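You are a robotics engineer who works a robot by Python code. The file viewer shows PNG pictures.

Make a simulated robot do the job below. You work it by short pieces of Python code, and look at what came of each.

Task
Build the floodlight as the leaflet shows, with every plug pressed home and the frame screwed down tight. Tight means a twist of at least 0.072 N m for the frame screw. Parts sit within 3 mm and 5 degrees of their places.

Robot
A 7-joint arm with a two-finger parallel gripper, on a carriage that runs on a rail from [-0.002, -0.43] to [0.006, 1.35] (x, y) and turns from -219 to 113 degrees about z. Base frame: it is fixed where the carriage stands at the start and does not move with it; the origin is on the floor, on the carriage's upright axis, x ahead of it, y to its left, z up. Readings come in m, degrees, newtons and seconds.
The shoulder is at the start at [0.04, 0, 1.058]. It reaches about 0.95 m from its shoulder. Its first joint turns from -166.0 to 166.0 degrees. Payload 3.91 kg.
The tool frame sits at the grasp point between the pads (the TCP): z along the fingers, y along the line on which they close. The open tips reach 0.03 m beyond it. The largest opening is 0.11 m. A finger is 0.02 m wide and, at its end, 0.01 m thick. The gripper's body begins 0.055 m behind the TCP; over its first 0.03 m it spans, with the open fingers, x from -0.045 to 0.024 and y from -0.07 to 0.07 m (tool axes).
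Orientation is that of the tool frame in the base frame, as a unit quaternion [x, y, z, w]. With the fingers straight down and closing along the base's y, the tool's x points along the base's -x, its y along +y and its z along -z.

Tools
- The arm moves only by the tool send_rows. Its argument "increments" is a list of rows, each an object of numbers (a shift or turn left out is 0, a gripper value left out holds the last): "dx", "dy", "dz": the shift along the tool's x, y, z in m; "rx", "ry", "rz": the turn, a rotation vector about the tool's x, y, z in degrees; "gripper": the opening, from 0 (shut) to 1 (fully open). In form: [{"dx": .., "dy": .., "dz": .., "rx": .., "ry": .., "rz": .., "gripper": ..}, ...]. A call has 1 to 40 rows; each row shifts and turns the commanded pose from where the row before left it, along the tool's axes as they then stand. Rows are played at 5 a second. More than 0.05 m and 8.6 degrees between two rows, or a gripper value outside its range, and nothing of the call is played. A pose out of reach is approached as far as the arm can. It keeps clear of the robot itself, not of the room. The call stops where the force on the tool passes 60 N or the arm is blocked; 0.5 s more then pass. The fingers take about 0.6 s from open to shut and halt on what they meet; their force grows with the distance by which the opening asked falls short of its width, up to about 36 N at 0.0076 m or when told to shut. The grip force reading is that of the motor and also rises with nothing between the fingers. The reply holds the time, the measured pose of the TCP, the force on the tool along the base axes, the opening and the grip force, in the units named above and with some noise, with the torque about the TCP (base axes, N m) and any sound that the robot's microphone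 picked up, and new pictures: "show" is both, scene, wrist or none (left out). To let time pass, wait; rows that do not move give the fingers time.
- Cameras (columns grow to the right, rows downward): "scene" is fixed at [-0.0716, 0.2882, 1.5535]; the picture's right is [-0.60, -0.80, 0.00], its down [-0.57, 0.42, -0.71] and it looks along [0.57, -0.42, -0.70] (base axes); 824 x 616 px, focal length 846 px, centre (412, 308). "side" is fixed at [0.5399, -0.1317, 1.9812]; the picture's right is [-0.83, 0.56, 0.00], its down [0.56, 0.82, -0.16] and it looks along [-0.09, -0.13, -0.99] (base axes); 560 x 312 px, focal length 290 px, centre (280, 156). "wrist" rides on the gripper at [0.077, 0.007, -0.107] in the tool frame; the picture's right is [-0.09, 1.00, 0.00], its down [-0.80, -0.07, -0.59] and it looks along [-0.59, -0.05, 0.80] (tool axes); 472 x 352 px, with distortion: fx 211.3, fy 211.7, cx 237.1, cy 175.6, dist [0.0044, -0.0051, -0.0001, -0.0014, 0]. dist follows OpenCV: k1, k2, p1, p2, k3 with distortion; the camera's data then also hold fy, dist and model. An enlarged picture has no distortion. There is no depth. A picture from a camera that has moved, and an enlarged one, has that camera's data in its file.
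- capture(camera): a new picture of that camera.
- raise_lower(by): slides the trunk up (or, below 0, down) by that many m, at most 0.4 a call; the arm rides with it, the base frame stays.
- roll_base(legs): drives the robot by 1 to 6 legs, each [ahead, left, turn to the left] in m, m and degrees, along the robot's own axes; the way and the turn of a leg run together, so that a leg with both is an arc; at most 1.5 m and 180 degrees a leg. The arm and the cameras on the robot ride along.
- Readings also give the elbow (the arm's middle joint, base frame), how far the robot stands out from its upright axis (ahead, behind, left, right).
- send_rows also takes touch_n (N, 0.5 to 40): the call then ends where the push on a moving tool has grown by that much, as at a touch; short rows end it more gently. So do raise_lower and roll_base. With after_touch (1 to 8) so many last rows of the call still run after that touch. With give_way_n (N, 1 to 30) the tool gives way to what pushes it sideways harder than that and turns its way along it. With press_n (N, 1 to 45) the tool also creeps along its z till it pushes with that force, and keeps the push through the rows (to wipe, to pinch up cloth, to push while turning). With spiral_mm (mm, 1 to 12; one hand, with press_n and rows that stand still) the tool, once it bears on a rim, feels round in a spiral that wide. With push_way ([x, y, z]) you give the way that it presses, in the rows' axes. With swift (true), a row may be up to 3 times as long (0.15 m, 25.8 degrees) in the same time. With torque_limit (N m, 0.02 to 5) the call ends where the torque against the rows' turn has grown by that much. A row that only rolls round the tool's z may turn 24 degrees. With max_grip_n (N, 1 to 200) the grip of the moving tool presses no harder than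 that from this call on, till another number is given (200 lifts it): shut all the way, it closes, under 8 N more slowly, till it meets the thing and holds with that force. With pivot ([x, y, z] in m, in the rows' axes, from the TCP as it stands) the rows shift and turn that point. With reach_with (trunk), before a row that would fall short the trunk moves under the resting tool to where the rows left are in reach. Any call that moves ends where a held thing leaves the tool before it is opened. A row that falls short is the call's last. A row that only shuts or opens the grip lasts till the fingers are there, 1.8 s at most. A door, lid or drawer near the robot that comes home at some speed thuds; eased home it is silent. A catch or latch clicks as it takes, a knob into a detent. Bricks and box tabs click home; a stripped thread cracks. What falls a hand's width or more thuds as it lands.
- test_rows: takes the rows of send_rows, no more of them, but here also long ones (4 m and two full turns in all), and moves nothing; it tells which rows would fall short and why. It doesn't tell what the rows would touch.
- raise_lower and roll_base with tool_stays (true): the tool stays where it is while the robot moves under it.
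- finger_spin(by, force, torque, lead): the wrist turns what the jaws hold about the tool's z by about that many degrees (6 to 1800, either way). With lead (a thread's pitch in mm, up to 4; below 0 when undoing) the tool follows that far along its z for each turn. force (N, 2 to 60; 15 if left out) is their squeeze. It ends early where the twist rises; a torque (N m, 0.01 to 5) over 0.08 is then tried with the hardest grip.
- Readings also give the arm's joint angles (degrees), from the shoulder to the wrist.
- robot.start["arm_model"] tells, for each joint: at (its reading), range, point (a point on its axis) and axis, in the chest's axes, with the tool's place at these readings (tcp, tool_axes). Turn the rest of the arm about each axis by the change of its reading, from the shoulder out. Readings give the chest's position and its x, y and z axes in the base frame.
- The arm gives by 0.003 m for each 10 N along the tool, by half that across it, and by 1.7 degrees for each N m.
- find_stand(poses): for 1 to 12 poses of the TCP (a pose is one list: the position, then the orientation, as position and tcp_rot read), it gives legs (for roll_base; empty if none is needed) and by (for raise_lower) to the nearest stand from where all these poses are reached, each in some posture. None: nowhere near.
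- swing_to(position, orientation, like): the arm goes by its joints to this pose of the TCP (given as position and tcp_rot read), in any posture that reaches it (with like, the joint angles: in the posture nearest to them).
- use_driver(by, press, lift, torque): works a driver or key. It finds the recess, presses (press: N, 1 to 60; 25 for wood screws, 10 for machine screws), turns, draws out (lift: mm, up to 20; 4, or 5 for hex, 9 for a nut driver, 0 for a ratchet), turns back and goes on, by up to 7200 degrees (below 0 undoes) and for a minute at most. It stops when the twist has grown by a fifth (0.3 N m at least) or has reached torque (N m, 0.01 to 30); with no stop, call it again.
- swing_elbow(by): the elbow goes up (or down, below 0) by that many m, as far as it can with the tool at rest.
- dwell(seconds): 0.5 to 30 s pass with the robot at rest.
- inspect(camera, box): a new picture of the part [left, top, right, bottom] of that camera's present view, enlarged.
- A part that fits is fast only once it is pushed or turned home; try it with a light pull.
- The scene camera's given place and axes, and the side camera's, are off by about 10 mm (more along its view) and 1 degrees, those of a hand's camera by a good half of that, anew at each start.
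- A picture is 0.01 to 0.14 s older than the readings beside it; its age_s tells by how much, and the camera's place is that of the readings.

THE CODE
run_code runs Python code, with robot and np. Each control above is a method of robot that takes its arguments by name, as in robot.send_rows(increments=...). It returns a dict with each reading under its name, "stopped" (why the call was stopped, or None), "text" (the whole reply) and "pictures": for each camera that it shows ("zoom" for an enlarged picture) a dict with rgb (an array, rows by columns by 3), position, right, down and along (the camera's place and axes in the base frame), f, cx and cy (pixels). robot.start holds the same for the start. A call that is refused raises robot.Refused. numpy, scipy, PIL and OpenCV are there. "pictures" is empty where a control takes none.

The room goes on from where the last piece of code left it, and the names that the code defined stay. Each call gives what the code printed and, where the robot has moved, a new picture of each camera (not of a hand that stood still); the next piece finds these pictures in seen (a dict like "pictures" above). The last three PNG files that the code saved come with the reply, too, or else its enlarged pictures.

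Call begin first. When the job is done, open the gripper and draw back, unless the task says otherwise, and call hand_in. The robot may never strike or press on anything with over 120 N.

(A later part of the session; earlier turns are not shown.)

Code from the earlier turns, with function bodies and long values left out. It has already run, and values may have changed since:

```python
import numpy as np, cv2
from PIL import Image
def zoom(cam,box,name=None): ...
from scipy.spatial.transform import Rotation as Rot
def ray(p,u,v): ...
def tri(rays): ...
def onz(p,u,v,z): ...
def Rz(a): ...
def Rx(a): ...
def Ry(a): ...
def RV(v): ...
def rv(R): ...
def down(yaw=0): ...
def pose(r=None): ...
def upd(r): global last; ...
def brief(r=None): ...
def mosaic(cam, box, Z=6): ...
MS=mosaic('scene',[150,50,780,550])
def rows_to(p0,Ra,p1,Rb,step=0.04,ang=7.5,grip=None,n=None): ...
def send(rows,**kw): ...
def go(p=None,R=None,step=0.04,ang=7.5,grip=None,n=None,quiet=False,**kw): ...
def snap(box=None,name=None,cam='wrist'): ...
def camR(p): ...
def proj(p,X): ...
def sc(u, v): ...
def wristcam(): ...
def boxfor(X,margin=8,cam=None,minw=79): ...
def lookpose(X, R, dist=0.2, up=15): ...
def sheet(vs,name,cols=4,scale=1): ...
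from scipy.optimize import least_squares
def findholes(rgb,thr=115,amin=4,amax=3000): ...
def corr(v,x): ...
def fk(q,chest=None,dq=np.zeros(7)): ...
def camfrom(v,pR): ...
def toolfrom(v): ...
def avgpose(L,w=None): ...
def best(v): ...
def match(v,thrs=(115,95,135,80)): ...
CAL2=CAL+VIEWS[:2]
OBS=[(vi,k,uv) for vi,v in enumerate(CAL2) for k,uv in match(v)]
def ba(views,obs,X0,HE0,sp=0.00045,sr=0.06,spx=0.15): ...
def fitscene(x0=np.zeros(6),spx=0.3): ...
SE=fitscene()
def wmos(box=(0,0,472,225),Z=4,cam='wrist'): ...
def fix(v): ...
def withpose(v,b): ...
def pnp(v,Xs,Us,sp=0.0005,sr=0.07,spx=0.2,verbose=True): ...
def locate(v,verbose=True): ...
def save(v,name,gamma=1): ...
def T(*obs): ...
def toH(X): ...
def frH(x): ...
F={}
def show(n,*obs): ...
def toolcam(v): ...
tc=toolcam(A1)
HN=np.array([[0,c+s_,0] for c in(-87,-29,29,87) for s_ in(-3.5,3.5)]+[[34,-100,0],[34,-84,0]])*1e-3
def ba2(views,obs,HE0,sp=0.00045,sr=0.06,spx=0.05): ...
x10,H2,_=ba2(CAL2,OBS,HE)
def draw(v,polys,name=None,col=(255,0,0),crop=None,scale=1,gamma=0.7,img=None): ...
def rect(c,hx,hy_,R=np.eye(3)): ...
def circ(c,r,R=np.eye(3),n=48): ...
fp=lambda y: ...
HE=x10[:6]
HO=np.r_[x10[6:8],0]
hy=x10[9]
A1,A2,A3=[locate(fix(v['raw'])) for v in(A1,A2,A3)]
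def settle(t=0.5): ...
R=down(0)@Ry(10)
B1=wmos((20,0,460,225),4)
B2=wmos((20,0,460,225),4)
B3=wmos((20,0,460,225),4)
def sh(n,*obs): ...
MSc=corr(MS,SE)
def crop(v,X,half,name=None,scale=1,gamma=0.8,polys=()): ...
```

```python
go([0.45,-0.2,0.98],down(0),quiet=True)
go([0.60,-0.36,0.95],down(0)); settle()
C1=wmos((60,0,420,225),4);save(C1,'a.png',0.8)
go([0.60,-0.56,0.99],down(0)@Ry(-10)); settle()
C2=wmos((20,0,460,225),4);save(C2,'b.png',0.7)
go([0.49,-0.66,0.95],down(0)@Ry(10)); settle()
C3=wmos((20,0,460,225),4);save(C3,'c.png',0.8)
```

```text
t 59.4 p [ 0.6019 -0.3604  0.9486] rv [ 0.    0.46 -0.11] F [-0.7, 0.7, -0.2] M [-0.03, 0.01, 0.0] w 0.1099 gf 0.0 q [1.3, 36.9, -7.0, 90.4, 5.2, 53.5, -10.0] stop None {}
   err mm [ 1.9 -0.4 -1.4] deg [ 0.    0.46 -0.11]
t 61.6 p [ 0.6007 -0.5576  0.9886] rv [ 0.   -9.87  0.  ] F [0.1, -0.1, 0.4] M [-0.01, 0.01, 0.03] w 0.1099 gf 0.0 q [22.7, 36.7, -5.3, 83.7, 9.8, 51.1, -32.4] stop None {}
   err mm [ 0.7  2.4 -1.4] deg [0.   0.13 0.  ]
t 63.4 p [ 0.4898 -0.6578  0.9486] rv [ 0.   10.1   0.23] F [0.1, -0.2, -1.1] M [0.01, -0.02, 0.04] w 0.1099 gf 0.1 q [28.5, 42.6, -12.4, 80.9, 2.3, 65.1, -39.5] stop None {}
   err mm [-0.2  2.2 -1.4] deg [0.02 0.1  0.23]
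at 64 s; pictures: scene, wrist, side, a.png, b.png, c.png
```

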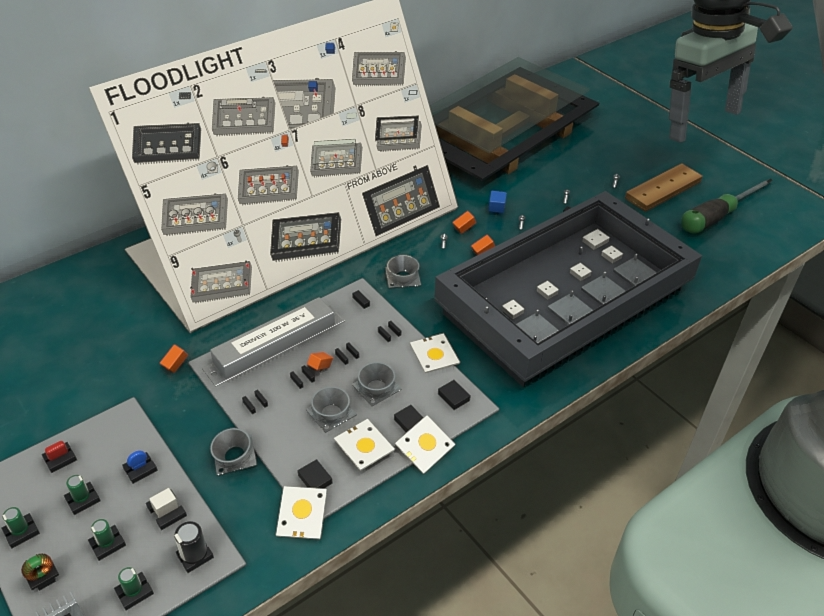

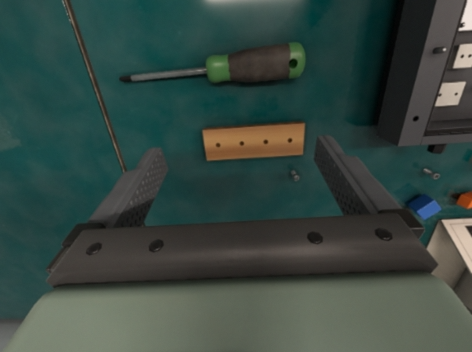

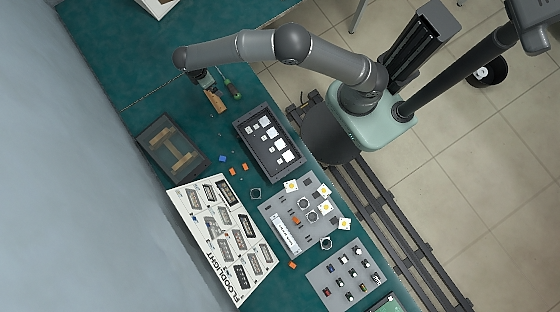

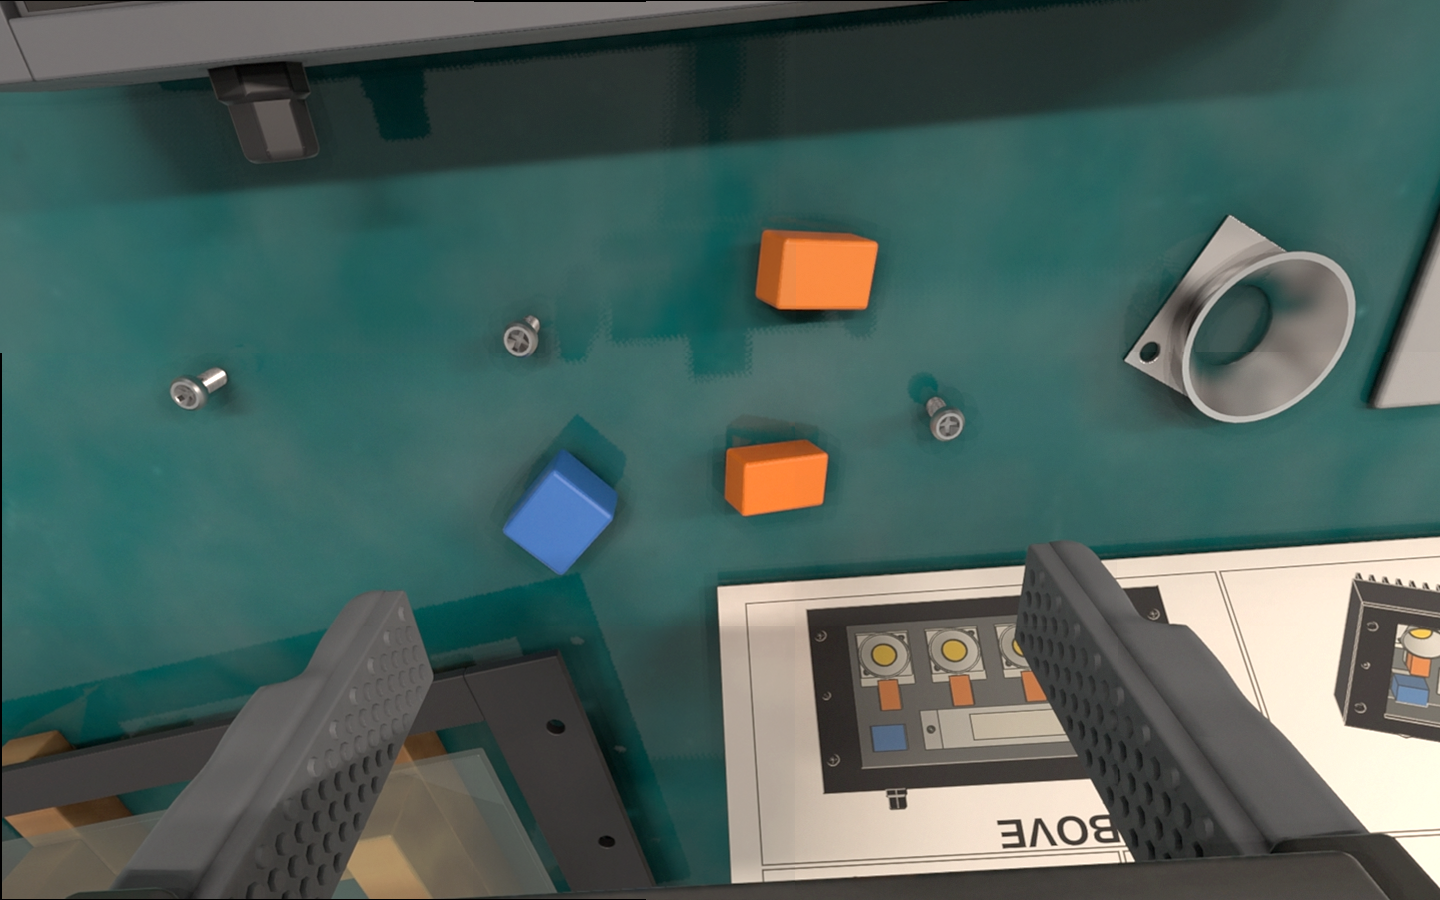

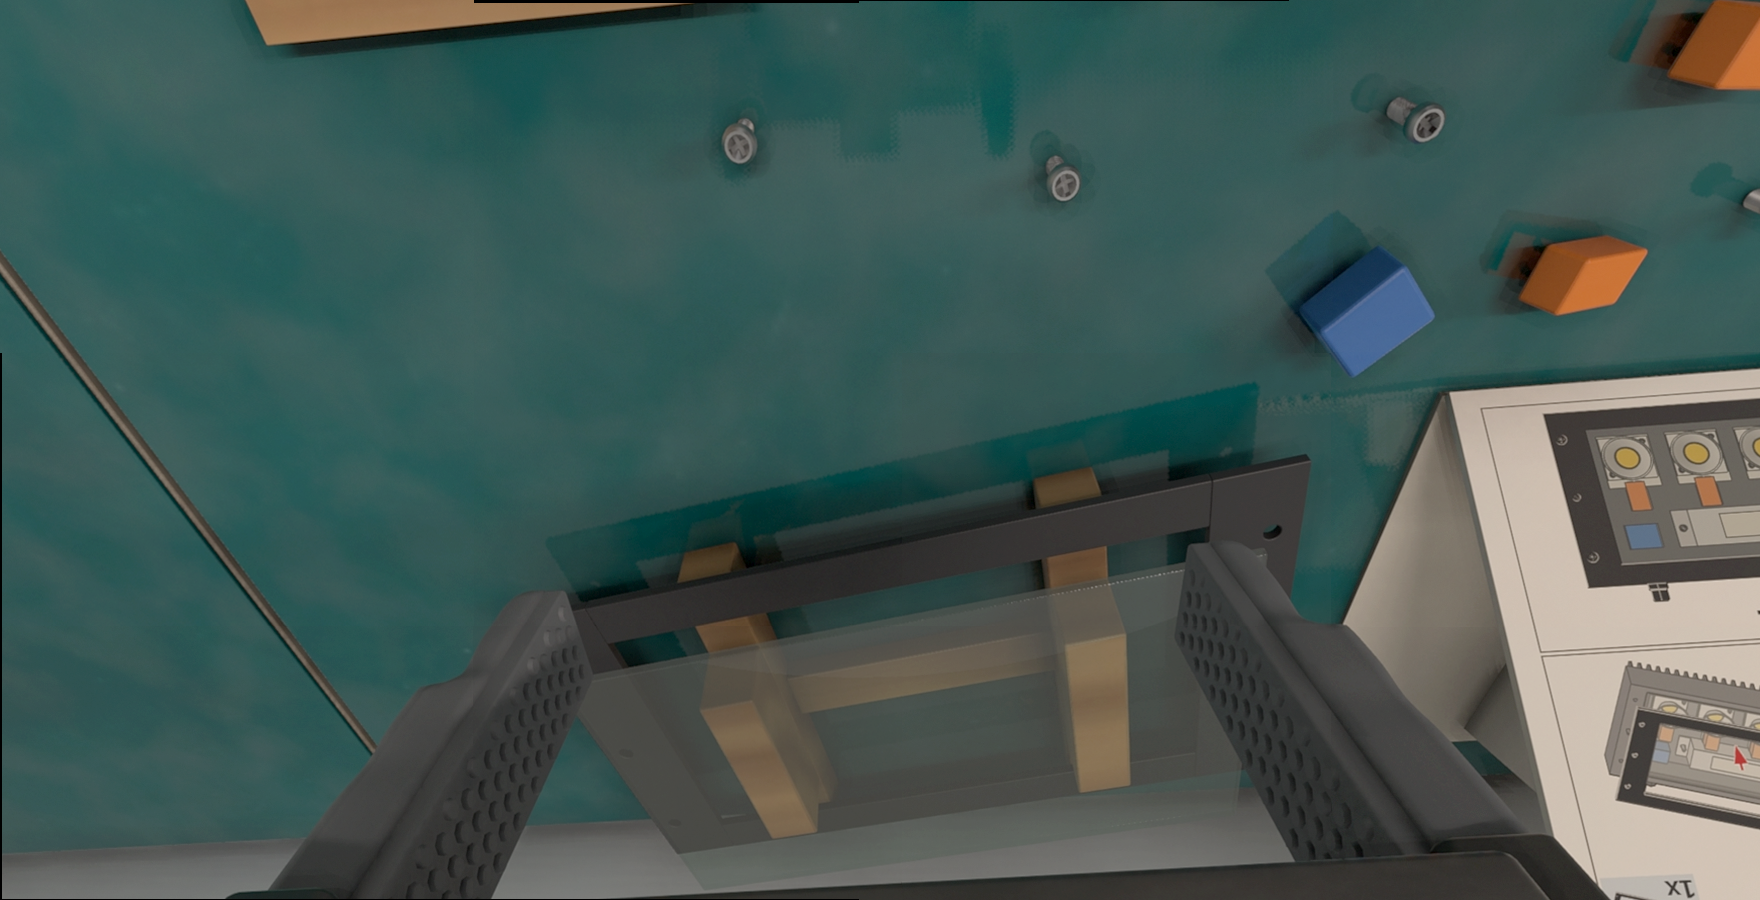

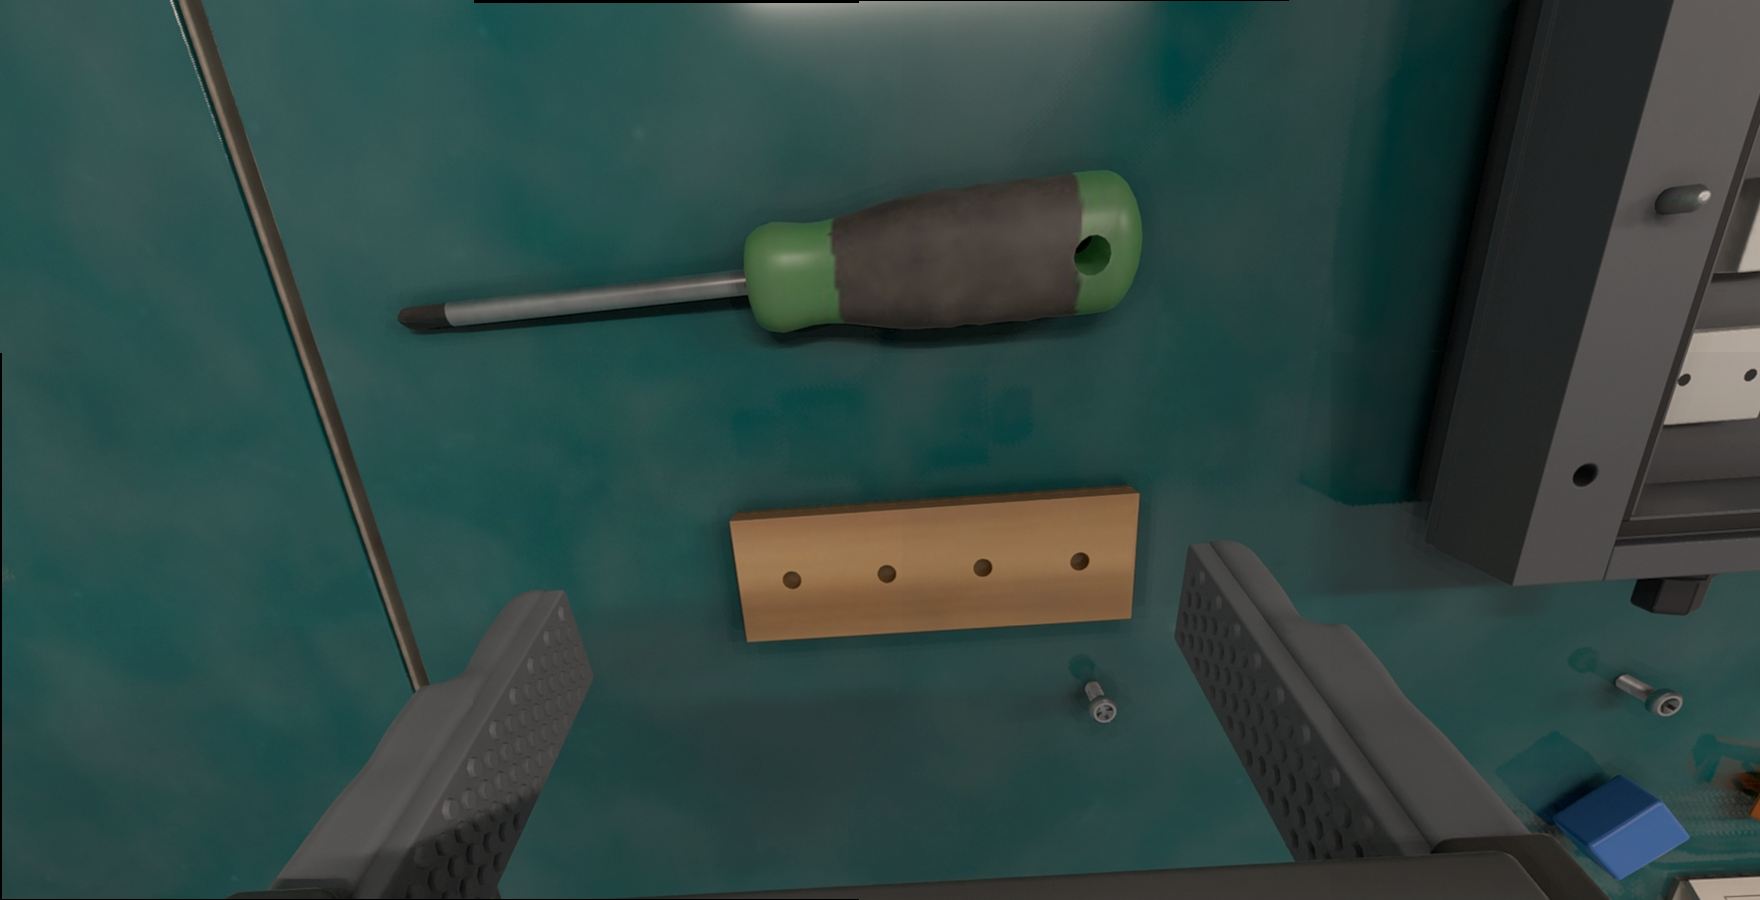

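```python
go([0.50,-0.45,1.0],down(0),quiet=True)
go([0.56,-0.25,0.96],down(0)@Ry(-15)); settle()
L1=wmos((130,40,330,225),6);save(L1,'a.png',0.8)
```

```text
t 67.2 p [ 0.5614 -0.2493  0.96  ] rv [  0.11 -14.82   0.  ] F [-0.2, 0.9, -0.1] M [0.01, 0.01, -0.02] w 0.1099 gf 0.0 q [-10.5, 24.7, -5.5, 110.9, 1.6, 29.8, 4.6] stop None {}
   err mm [1.4 0.7 0. ] deg [0.11 0.18 0.01]
at 68 s; pictures: scene, wrist, side, a.png
```

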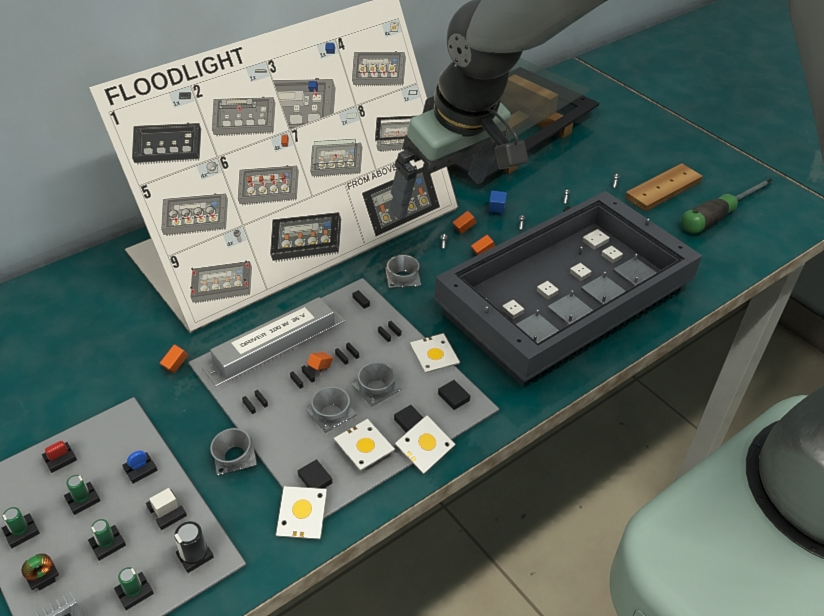

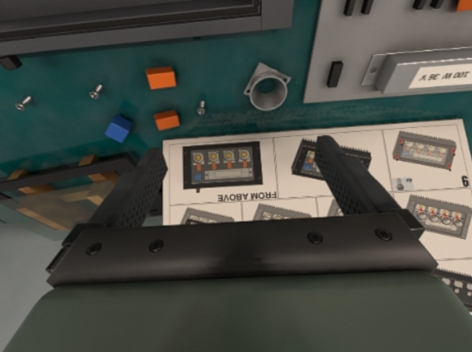

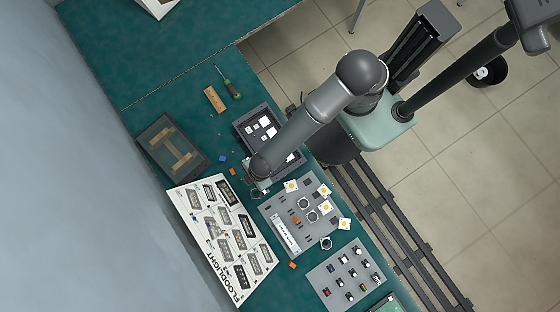

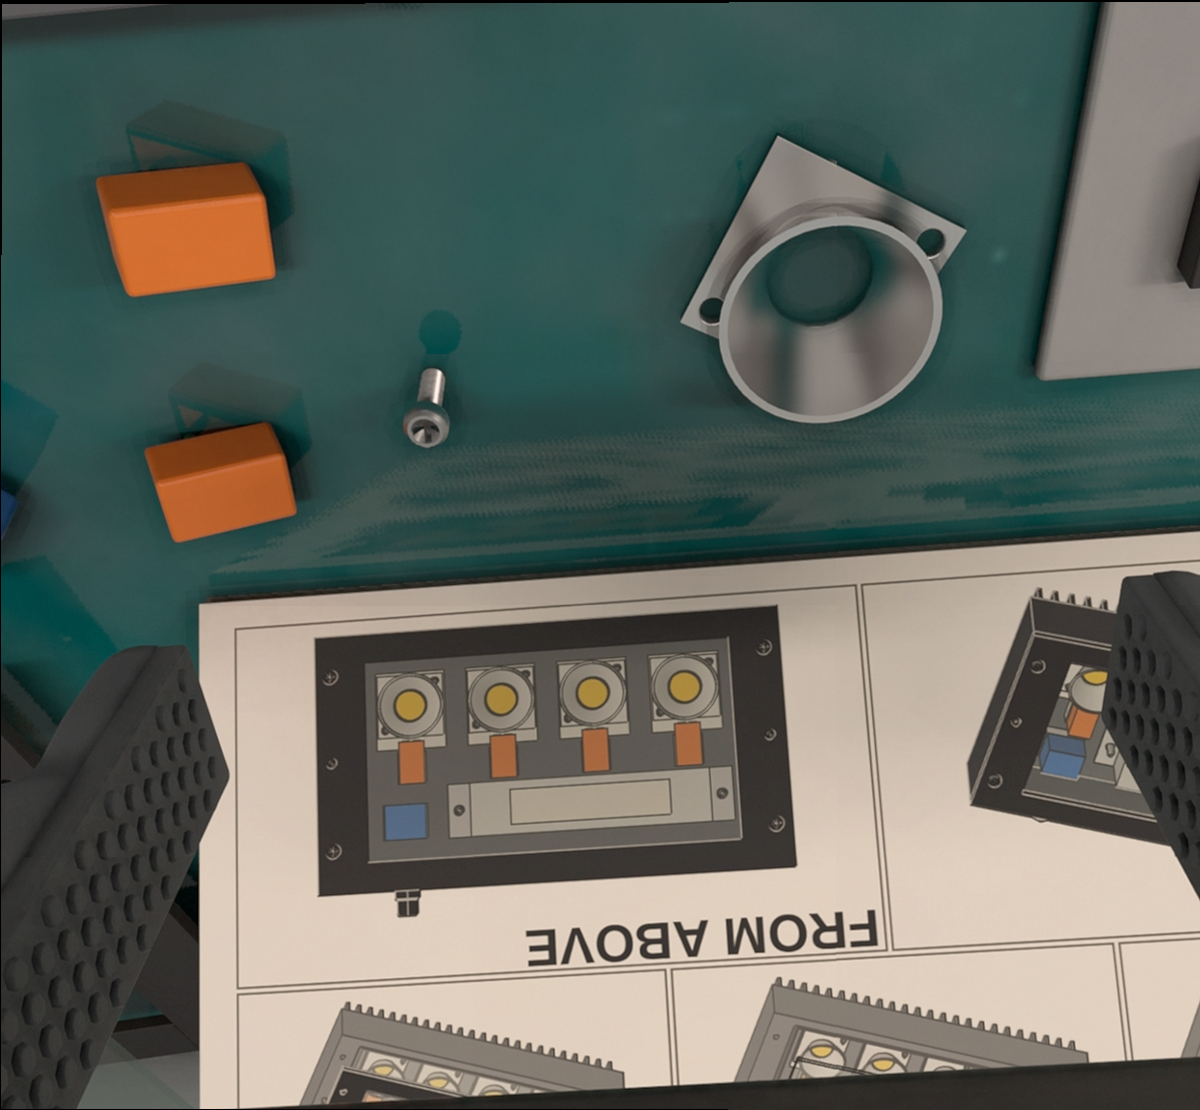

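```python
src=np.float32([(330,677),(764,647),(777,823),(334,851)]);dst=np.float32([(-62,-138),(-62,138),(50,138),(50,-138)])
Hm=cv2.getPerspectiveTransform(src,dst)
f=lambda pts:cv2.perspectiveTransform(np.float32([pts]),Hm)[0].round(1).tolist()
print('orange',f([(399,742),(424,741),(425,783),(400,784)]),f([(675,724),(702,722),(703,764),(676,765)]))
print('blue',f([(385,805),(427,803),(428,838),(385,840)]))
print('driver',f([(447,784),(732,767),(735,821),(449,838),(459,810),(722,793)]))
print('frame',f([(315,638),(778,605),(797,866),(319,895),(365,663),(728,638),(742,839),(369,862)]))
print('led',f([(376,673),(443,668),(446,745),(377,750),(410,705)]))
M=np.array([[0,5,780],[5,0,480],[0,0,1.]])@Hm
Image.fromarray(cv2.warpPerspective(L1['rgb'],M,(1560,960),flags=cv2.INTER_CUBIC)).save('a.png')
crop(MSc,[0.76,-0.57,0.85],650,'b.png',gamma=0.6);
crop(MSc,[0.58,-0.40,0.81],650,'c.png',gamma=0.7);
```

```text
orange [[-16.700000762939453, -95.0], [-16.299999237060547, -79.0999984741211], [10.600000381469727, -79.30000305175781], [10.199999809265137, -95.0999984741211]] [[-16.5, 79.30000305175781], [-16.600000381469727, 96.0999984741211], [10.100000381469727, 95.0], [9.600000381469727, 78.30000305175781]]
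blue [[23.0, -105.0], [23.399999618530273, -78.5], [45.599998474121094, -78.5999984741211], [45.099998474121094, -105.69999694824219]]
driver [[12.199999809265137, -65.5], [13.199999809265137, 112.80000305175781], [47.099998474121094, 112.4000015258789], [46.400001525878906, -65.4000015258789], [29.200000762939453, -58.5], [29.100000381469727, 105.5999984741211]]
frame [[-88.4000015258789, -147.10000610351562], [-88.5999984741211, 148.6999969482422], [77.30000305175781, 148.1999969482422], [77.0, -148.10000610351562], [-69.5999984741211, -115.19999694824219], [-69.4000015258789, 115.9000015258789], [58.599998474121094, 115.9000015258789], [58.29999923706055, -116.0999984741211]]
led [[-62.5, -108.30000305175781], [-62.79999923706055, -65.30000305175781], [-12.800000190734863, -65.19999694824219], [-12.5, -109.0999984741211], [-40.20000076293945, -87.19999694824219]]
crop origin 1558 0 scale 1
crop origin 1526 380 scale 1
at 68 s; pictures: a.png, b.png, c.png
```

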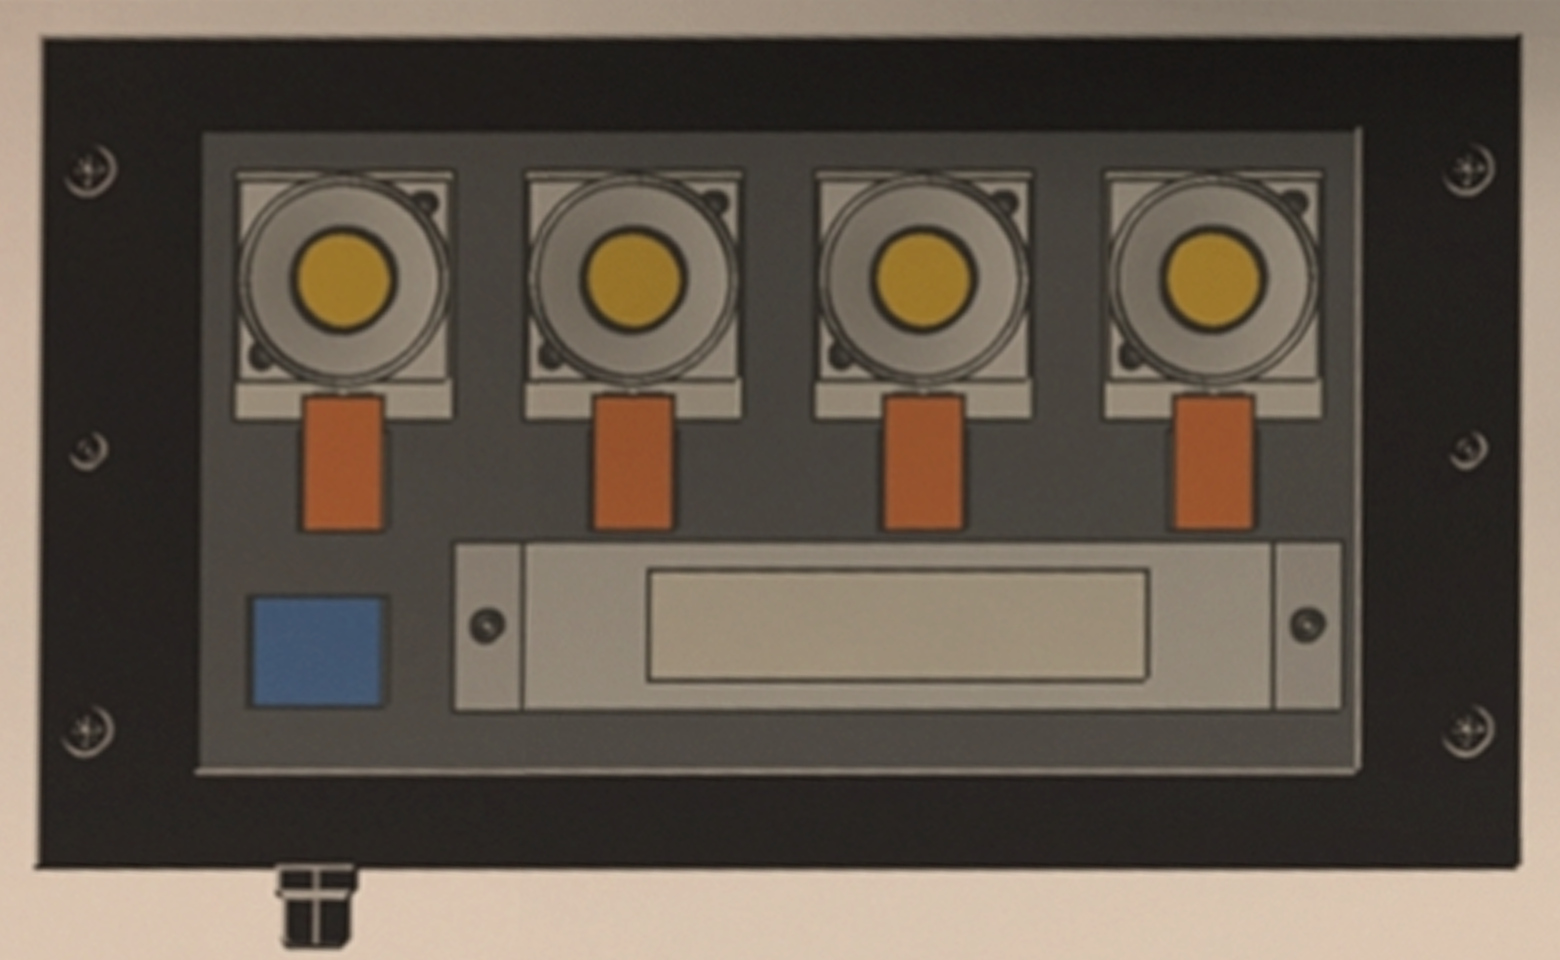

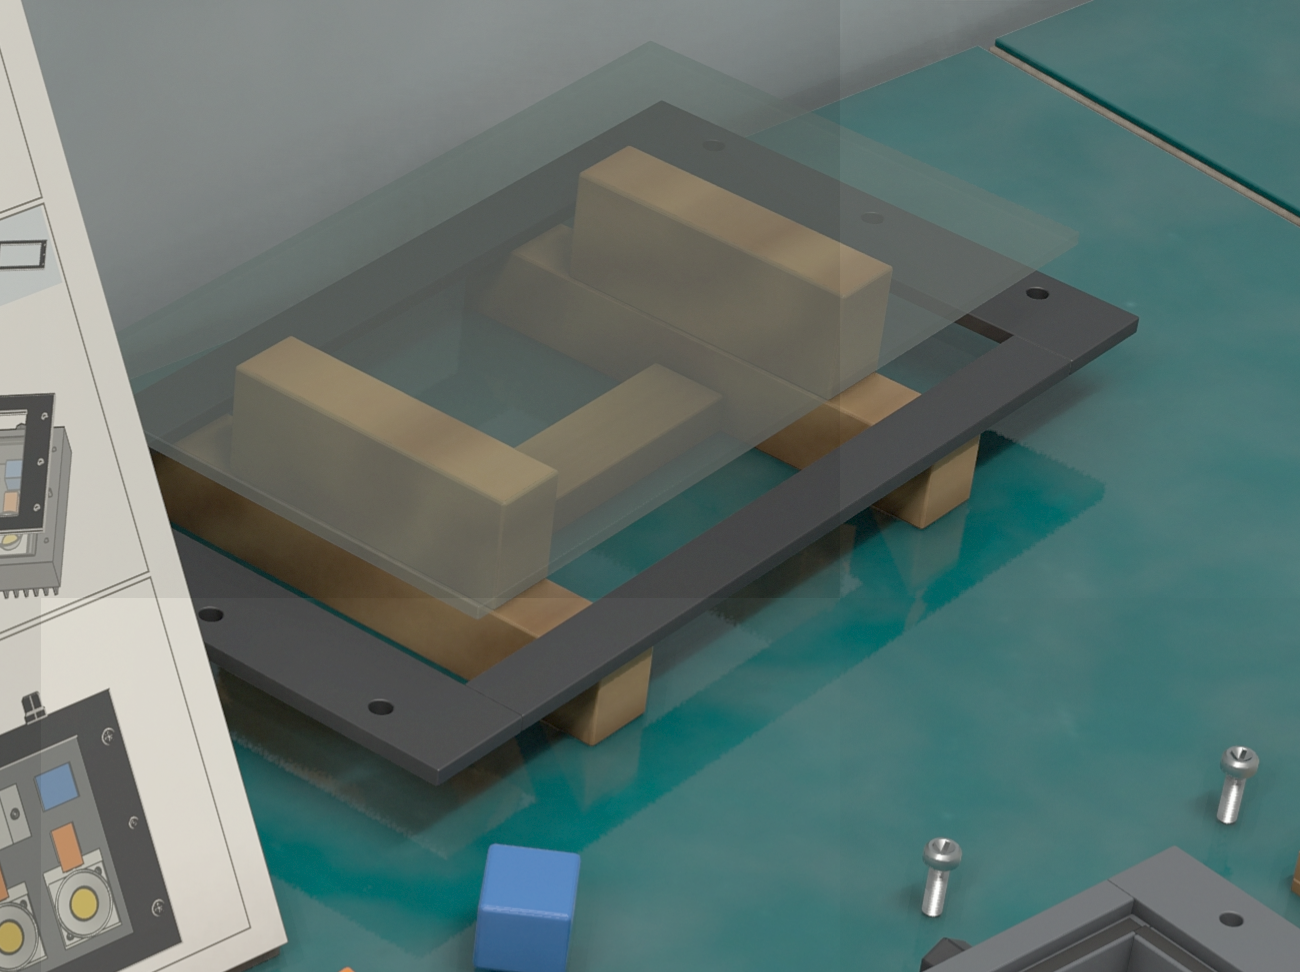

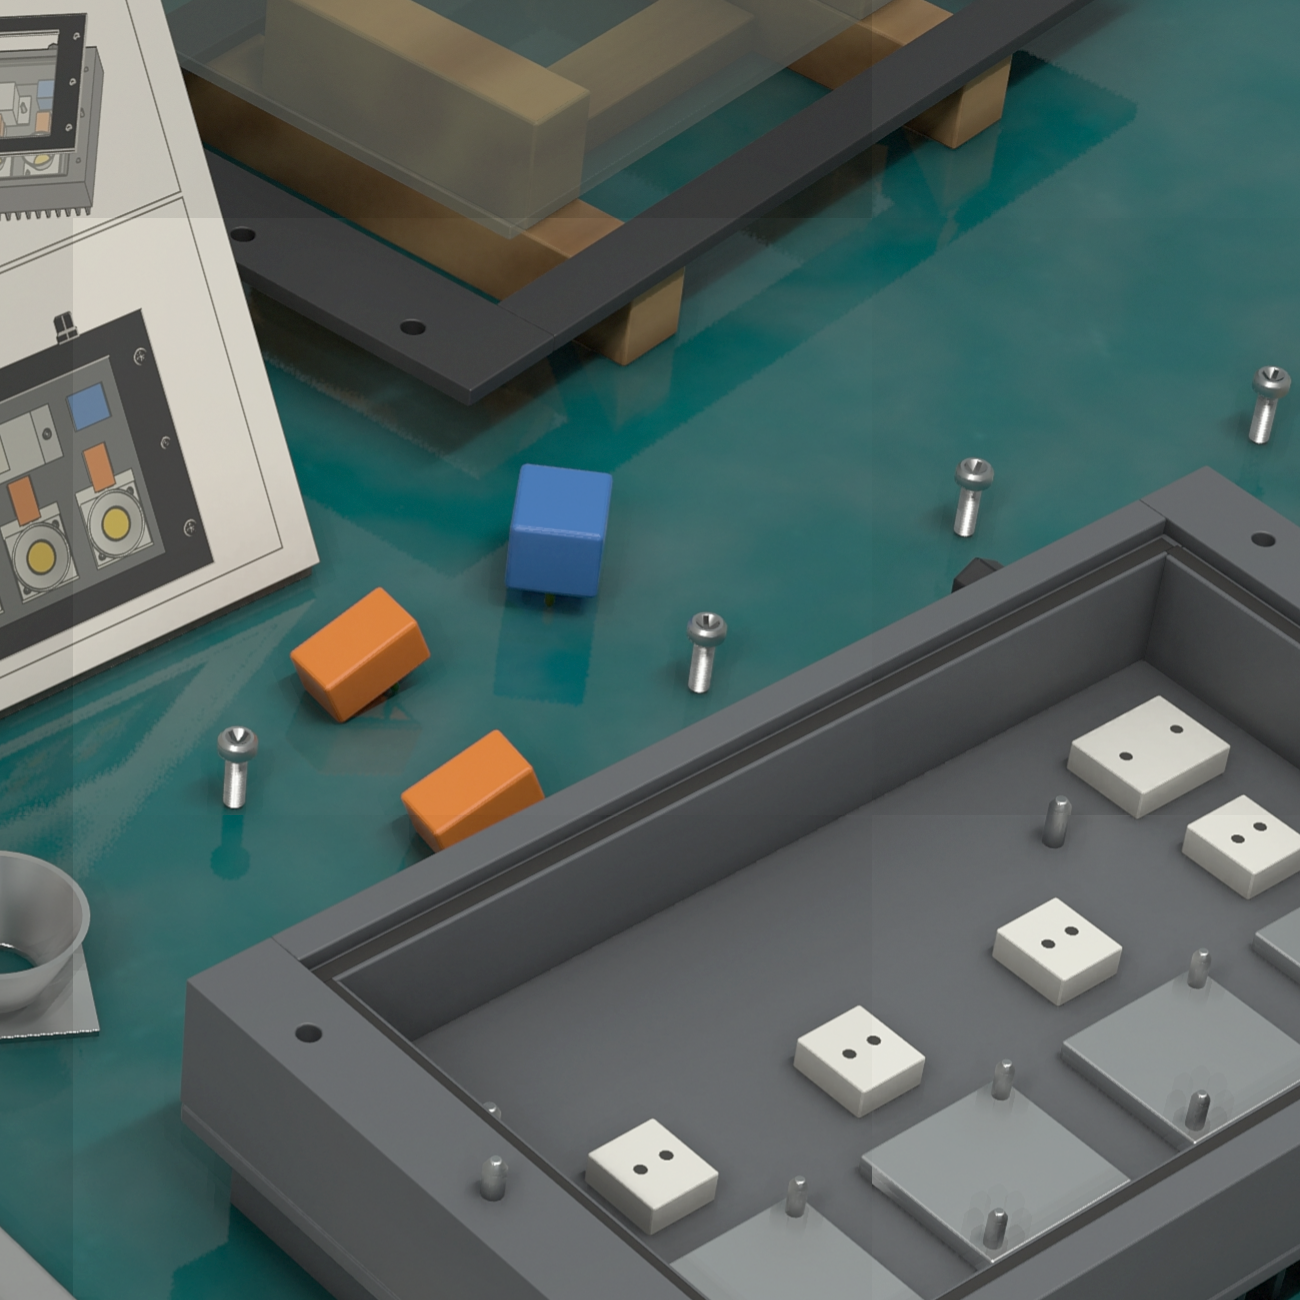

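```python
def ortho(v,c,R,hx,hy_,res=0.0002,grid=0.01,gamma=0.7,label=True):
    # rectified picture of the plane through c; picture right = R[:,1], down = R[:,0]
    nx,ny=int(2*hy_/res),int(2*hx/res)
    a,b=np.meshgrid((np.arange(nx)+.5)*res-hy_,(np.arange(ny)+.5)*res-hx)
    X=np.array(c)+b.reshape(-1,1)*R[:,0]+a.reshape(-1,1)*R[:,1]
    uv=proj(v,X).astype(np.float32)
    o=cv2.remap((255*(v['rgb']/255.)**gamma).astype(np.uint8),uv[:,0].reshape(ny,nx),uv[:,1].reshape(ny,nx),cv2.INTER_CUBIC)
    if grid:
        g=o.copy()
        for k in range(-int(hy_/grid),int(hy_/grid)+1):
            x=int((k*grid+hy_)/res);cv2.line(g,(x,0),(x,ny),(255,255,0),1)
            if label:cv2.putText(o,str(round(k*grid*1e3)),(x+2,12),0,0.4,(255,0,0),1);cv2.putText(g,str(round(k*grid*1e3)),(x+2,12),0,0.4,(255,0,0),1)
        for k in range(-int(hx/grid),int(hx/grid)+1):
            y=int((k*grid+hx)/res);cv2.line(g,(0,y),(nx,y),(255,255,0),1)
            if label:cv2.putText(o,str(round(k*grid*1e3)),(2,y-2),0,0.4,(255,0,0),1);cv2.putText(g,str(round(k*grid*1e3)),(2,y-2),0,0.4,(255,0,0),1)
        o=cv2.addWeighted(o,0.7,g,0.3,0)
    return o
Rp=np.array([[0,0,1],[0,1,0],[1,0,0.]]).T
save(ortho(toolcam(B1),[0.01,0.055,0],Rp,0.05,0.035,0.0001,0.005),'a.png')
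ms=lambda u,v:(u+1558,v)
sh('fr_nr',(MSc,ms(438,772)),(C2,(1309,459)),(C1,(560,654)))
sh('fr_nrb',(MSc,ms(438,785)),(C2,(1306,454)))
sh('fr_h',(MSc,ms(381,707)),(C2,(1272,532)),(C1,(556,727)))
sh('fr_h2',(MSc,ms(210,614)),(C1,(606,842)))
sh('fr_far',(MSc,ms(661,101)),(C2,(678,853)))
sh('gl_nr',(MSc,ms(482,607)),(C1,(484,752)))
sh('gl_far',(MSc,ms(650,41)),(C2,(705,889)))
sh('rest1',(MSc,ms(503,503)),(C2,(1126,633)));sh('rest1b',(MSc,ms(237,368)),(C2,(1130,785)));sh('rest2',(MSc,ms(892,268)),(C2,(702,712)));sh('rest2b',(MSc,ms(629,147)),(C2,(773,838)))
m2=lambda u,v:(u+1526,v+380)
sh('sA',(MSc,m2(238,737)),(C1,(947,425)),(L1,(427,434)))
sh('sB',(MSc,m2(707,622)),(C1,(520,341)),(C2,(1429,124)))
sh('sC',(MSc,m2(975,467)),(C1,(184,394)),(C2,(1065,186)))
sh('sD',(MSc,m2(1272,375)),(C3,(1104,712)),(C2,(739,147)))
for k,u in [('sA',(233,802)),('sB',(699,687)),('sC',(964,531)),('sD',(1259,438))]:
    o,d=ray(MSc,*m2(*u)); t=((F[k]-o)[:2]@d[:2])/(d[:2]@d[:2]); print(k,o+t*d)
for u in [(792,580),(887,574),(983,568),(1080,561)]: print(onz(C3,*u,0.815))
```

```text
fr_nr [ 0.6636 -0.4145  0.8281] [0.4 0.3 0.6]
fr_nrb [ 0.6633 -0.4148  0.8249] [0.3 0.3]
fr_h [ 0.6913 -0.4202  0.8295] [0.3 0.1 0.2]
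fr_h2 [ 0.7474 -0.4121  0.8287] [0.1 0.1]
fr_far [ 0.8709 -0.6791  0.8297] [0.2 0.2]
gl_nr [ 0.6733 -0.4332  0.8632] [0.4 0.4]
gl_far [ 0.8575 -0.6579  0.8607] [0.3 0.3]
rest1 [ 0.7111 -0.4746  0.8562] [0.2 0.2]
rest1b [ 0.7987 -0.4609  0.8563] [0.3 0.3]
rest2 [ 0.7356 -0.6325  0.8571] [0.6 0.6]
rest2b [ 0.8232 -0.6192  0.8565] [0.1 0.1]
sA [ 0.604  -0.2946  0.8195] [0.4 0.8 1.2]
sB [ 0.5714 -0.4082  0.8203] [0.2 0.3 0.2]
sC [ 0.5776 -0.5018  0.8202] [0.4 0.4 0.3]
sD [ 0.5616 -0.5887  0.819 ] [0.3 0.5 0.5]
sA [ 0.6039 -0.2947  0.8001]
sB [ 0.5711 -0.4085  0.8008]
sC [ 0.5775 -0.5019  0.8006]
sD [ 0.5613 -0.5889  0.8005]
[ 0.5103 -0.6865  0.815 ]
[ 0.5105 -0.6569  0.815 ]
[ 0.5107 -0.6273  0.815 ]
[ 0.5106 -0.5977  0.815 ]
at 68 s; pictures: a.png
```

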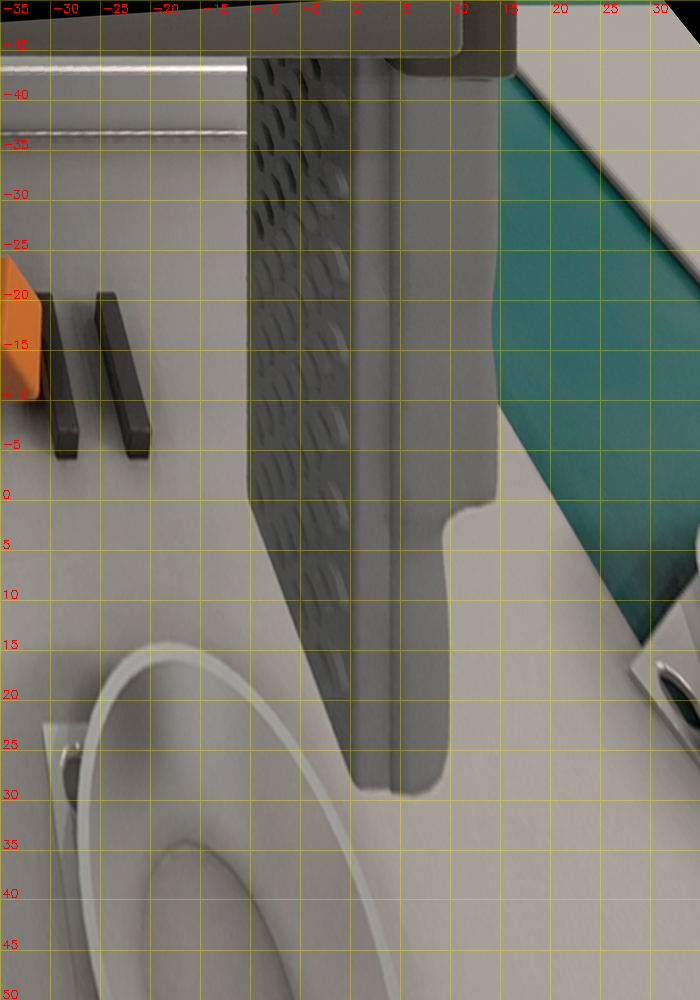

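```python
def samp(P,step=0.001,trim=0.0):
    P=np.array(P,float);pts=[];tan=[]
    for a,b in zip(P[:-1],P[1:]):
        L=np.linalg.norm(b-a);n=max(1,int(round((L-2*trim)/step)));t=(b-a)/L
        tr=trim if L>4*trim else 0
        for i in range(n): pts.append(a+t*(tr+(L-2*tr)*(i+.5)/n));tan.append(t)
    return np.array(pts),np.array(tan)
def getimg(v):
    raw=v.get('raw',v)
    if '_g' not in raw: raw['_g']=cv2.GaussianBlur((255*(v['rgb']/255.)**0.7).astype(np.float32),(0,0),0.8)
    return raw['_g']
def edgepts(v,X,Tn,r,gmin=4):
    u=proj(v,X);t=proj(v,X+Tn*1e-4)-u;t/=np.linalg.norm(t,axis=1)[:,None];n=np.c_[-t[:,1],t[:,0]]
    s=np.arange(-r-1,r+1.01,0.5);img=getimg(v);prof=0
    for k in(-1.5,0,1.5):
        q=(u[:,None]+s[None,:,None]*n[:,None]+k*t[:,None]).astype(np.float32)
        prof=prof+cv2.remap(img,q[...,0],q[...,1],cv2.INTER_LINEAR,borderMode=cv2.BORDER_REPLICATE)/3
    g=np.linalg.norm(prof[:,2:]-prof[:,:-2],axis=2);s=s[1:-1]
    pk=np.zeros_like(g);pk[:,1:-1]=g[:,1:-1]*((g[:,1:-1]>=g[:,:-2])&(g[:,1:-1]>=g[:,2:]))
    i=np.argmax(pk*np.exp(-0.5*(s/(0.8*r))**2),1);i=np.clip(i,1,len(s)-2);ar=np.arange(len(u))
    a,b,c=g[ar,i-1],g[ar,i],g[ar,i+1];den=a-2*b+c;off=np.where(den<-1e-6,0.5*(a-c)/np.where(den<-1e-6,den,-1),0)*0.5
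    H,W=img.shape[:2]
    ok=(pk[ar,i]>gmin)&(u[:,0]>r+3)&(u[:,0]<W-r-3)&(u[:,1]>r+3)&(u[:,1]<H-r-3)
    return u+n*(s[i]+off)[:,None],n,ok
def efit(items,R,p,prior=(0.003,0.003,0.003,3,3,3),rs=(10,6,4,3,2),step=0.001,verbose=True,spx=1.0):
    # items: [(view,[polylines in the part's frame])]; prior in the part's own axes
    S=[]
    for v,polys in items:
        a=[samp(P,step,0.0008) for P in polys];S.append((v,np.vstack([x[0] for x in a]),np.vstack([x[1] for x in a])))
    p=np.array(p,float);x=np.zeros(6);prior=np.array(prior,float)
    ps=lambda x:(p+R@x[:3],R@RV(x[3:]))
    for r in rs:
        pp,RR=ps(x);E=[edgepts(v,X@RR.T+pp,Tn@RR.T,r) for v,X,Tn in S]
        def res(x):
            pp,RR=ps(x)
            return np.concatenate([(((proj(v,X[ok]@RR.T+pp)-u[ok])*n[ok]).sum(1))/spx for (v,X,Tn),(u,n,ok) in zip(S,E) if ok.any()])
        w=np.ones(len(res(x)))
        for it in range(4):
            s=least_squares(lambda x:np.r_[res(x)*w,3*x/prior],x,x_scale=[1e-3]*3+[1]*3);x=s.x
            w=1/np.sqrt(1+(res(x)/max(0.7,r/4))**2)
    e=res(x)*spx
    if verbose: print('efit n',[(int(k[2].sum()),len(k[2])) for k in E],'med px',np.median(abs(e)).round(2),'shift',(x[:3]*1e3).round(2),x[3:].round(2))
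    return ps(x)
def place(polys,pR): return [np.array(P)@pR[1].T+pR[0] for P in polys]
def ypr(R): return Rot.from_matrix(R).as_euler('ZYX',degrees=True).round(2)
def autocrop(v,polys,m=30):
    uv=proj(v,np.vstack(polys));return (*(uv.min(0)-m),*(uv.max(0)+m))
def overlay(vs,polys,name='a.png',size=700,gamma=0.7,m=30,cols=None):
    ims=[]
    for v in vs:
        c=autocrop(v,polys,m);H,W=v['rgb'].shape[:2];c=(max(0,c[0]),max(0,c[1]),min(W,c[2]),min(H,c[3]))
        ims.append(draw(v,polys,crop=c,scale=size/max(c[2]-c[0],c[3]-c[1]),gamma=gamma))
    sheet(ims,name,cols or min(len(ims),2))
a=sh('dc1',(B2,(568,398)),(B1,(810,834)));b=sh('dc2',(B2,(1250,342)),(B3,(955,829)))
print(np.linalg.norm(a-b))
crop(MSc,[0.585,-0.02,0.815],480,'a.png');
```

```text
dc1 [ 0.5618 -0.1029  0.8049] [0.5 0.5]
dc2 [0.5627 0.0749 0.8039] [0.5 0.5]
0.17790200849697077
crop origin 272 1222 scale 1
at 68 s; pictures: a.png
```

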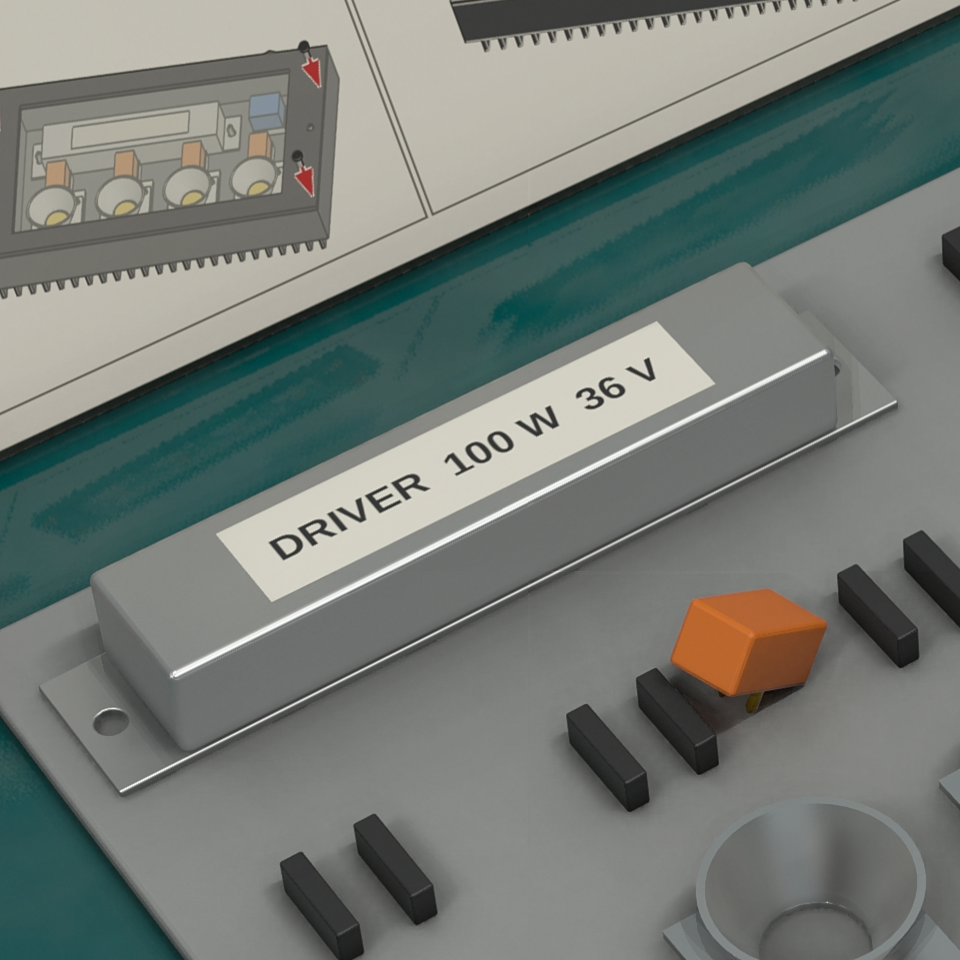

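```python
m3=lambda u,v:(u+272,v+1222)
Lb=np.array([sh('l%d'%i,(B2,a),(MSc,m3(*b))) for i,(a,b) in enumerate(zip([(701,438),(1115,406),(1108,493),(717,522)],[(715,384),(271,602),(217,534),(657,321)]))])
print(Lb.mean(0),np.linalg.norm(Lb[1]-Lb[0]),np.linalg.norm(Lb[2]-Lb[1]))
sh('dh',(B3,(937,870)),(MSc,m3(111,721)));sh('dc',(B3,(955,829)),(B2,(1250,342)),(MSc,m3(121,792)));sh('dc',(B1,(810,834)),(B2,(568,398)),(MSc,m3(897,403)))
DH=Lb[:,2].mean()-0.8045
print(DH)
DRV=[rect([0,0,DH],0.011,0.05),rect([0,0,0.0015],0.017,0.089),circ([0,0.082,0.0015],0.003),circ([0,-0.082,0.0015],0.003),rect([0,0,DH],0.017,0.075)]
drv=efit([(B2,DRV[:1]),(MSc,DRV[:1])],Rz(-0.3),np.r_[Lb.mean(0)[:2],0.8045],prior=(.003,.003,.001,.3,.3,3));print(drv[0],ypr(drv[1]))
overlay([B2,MSc],place(DRV,drv),size=900)
```

```text
l0 [ 0.5675 -0.0648  0.8295] [0.4 0.4]
l1 [0.5676 0.0352 0.8304] [0.4 0.4]
l2 [0.5889 0.0351 0.8311] [0.5 0.5]
l3 [ 0.5895 -0.0651  0.8296] [0.4 0.4]
[ 0.5784 -0.0149  0.8302] 0.1000222711824593 0.021306305231371725
dh [0.5751 0.0676 0.8103] [0.6 0.6]
dc [0.5616 0.0741 0.8065] [1.1 0.6 0.7]
dc [ 0.5613 -0.103   0.8059] [0.7 0.5 0.7]
0.025660624441330326
efit n [(197, 236), (236, 236)] med px 0.11 shift [ 0.52 -0.45 -0.65] [ 0.08 -0.16  0.1 ]
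[ 0.5789 -0.0153  0.8039] [-0.2  -0.16  0.08]
at 68 s; pictures: a.png
```

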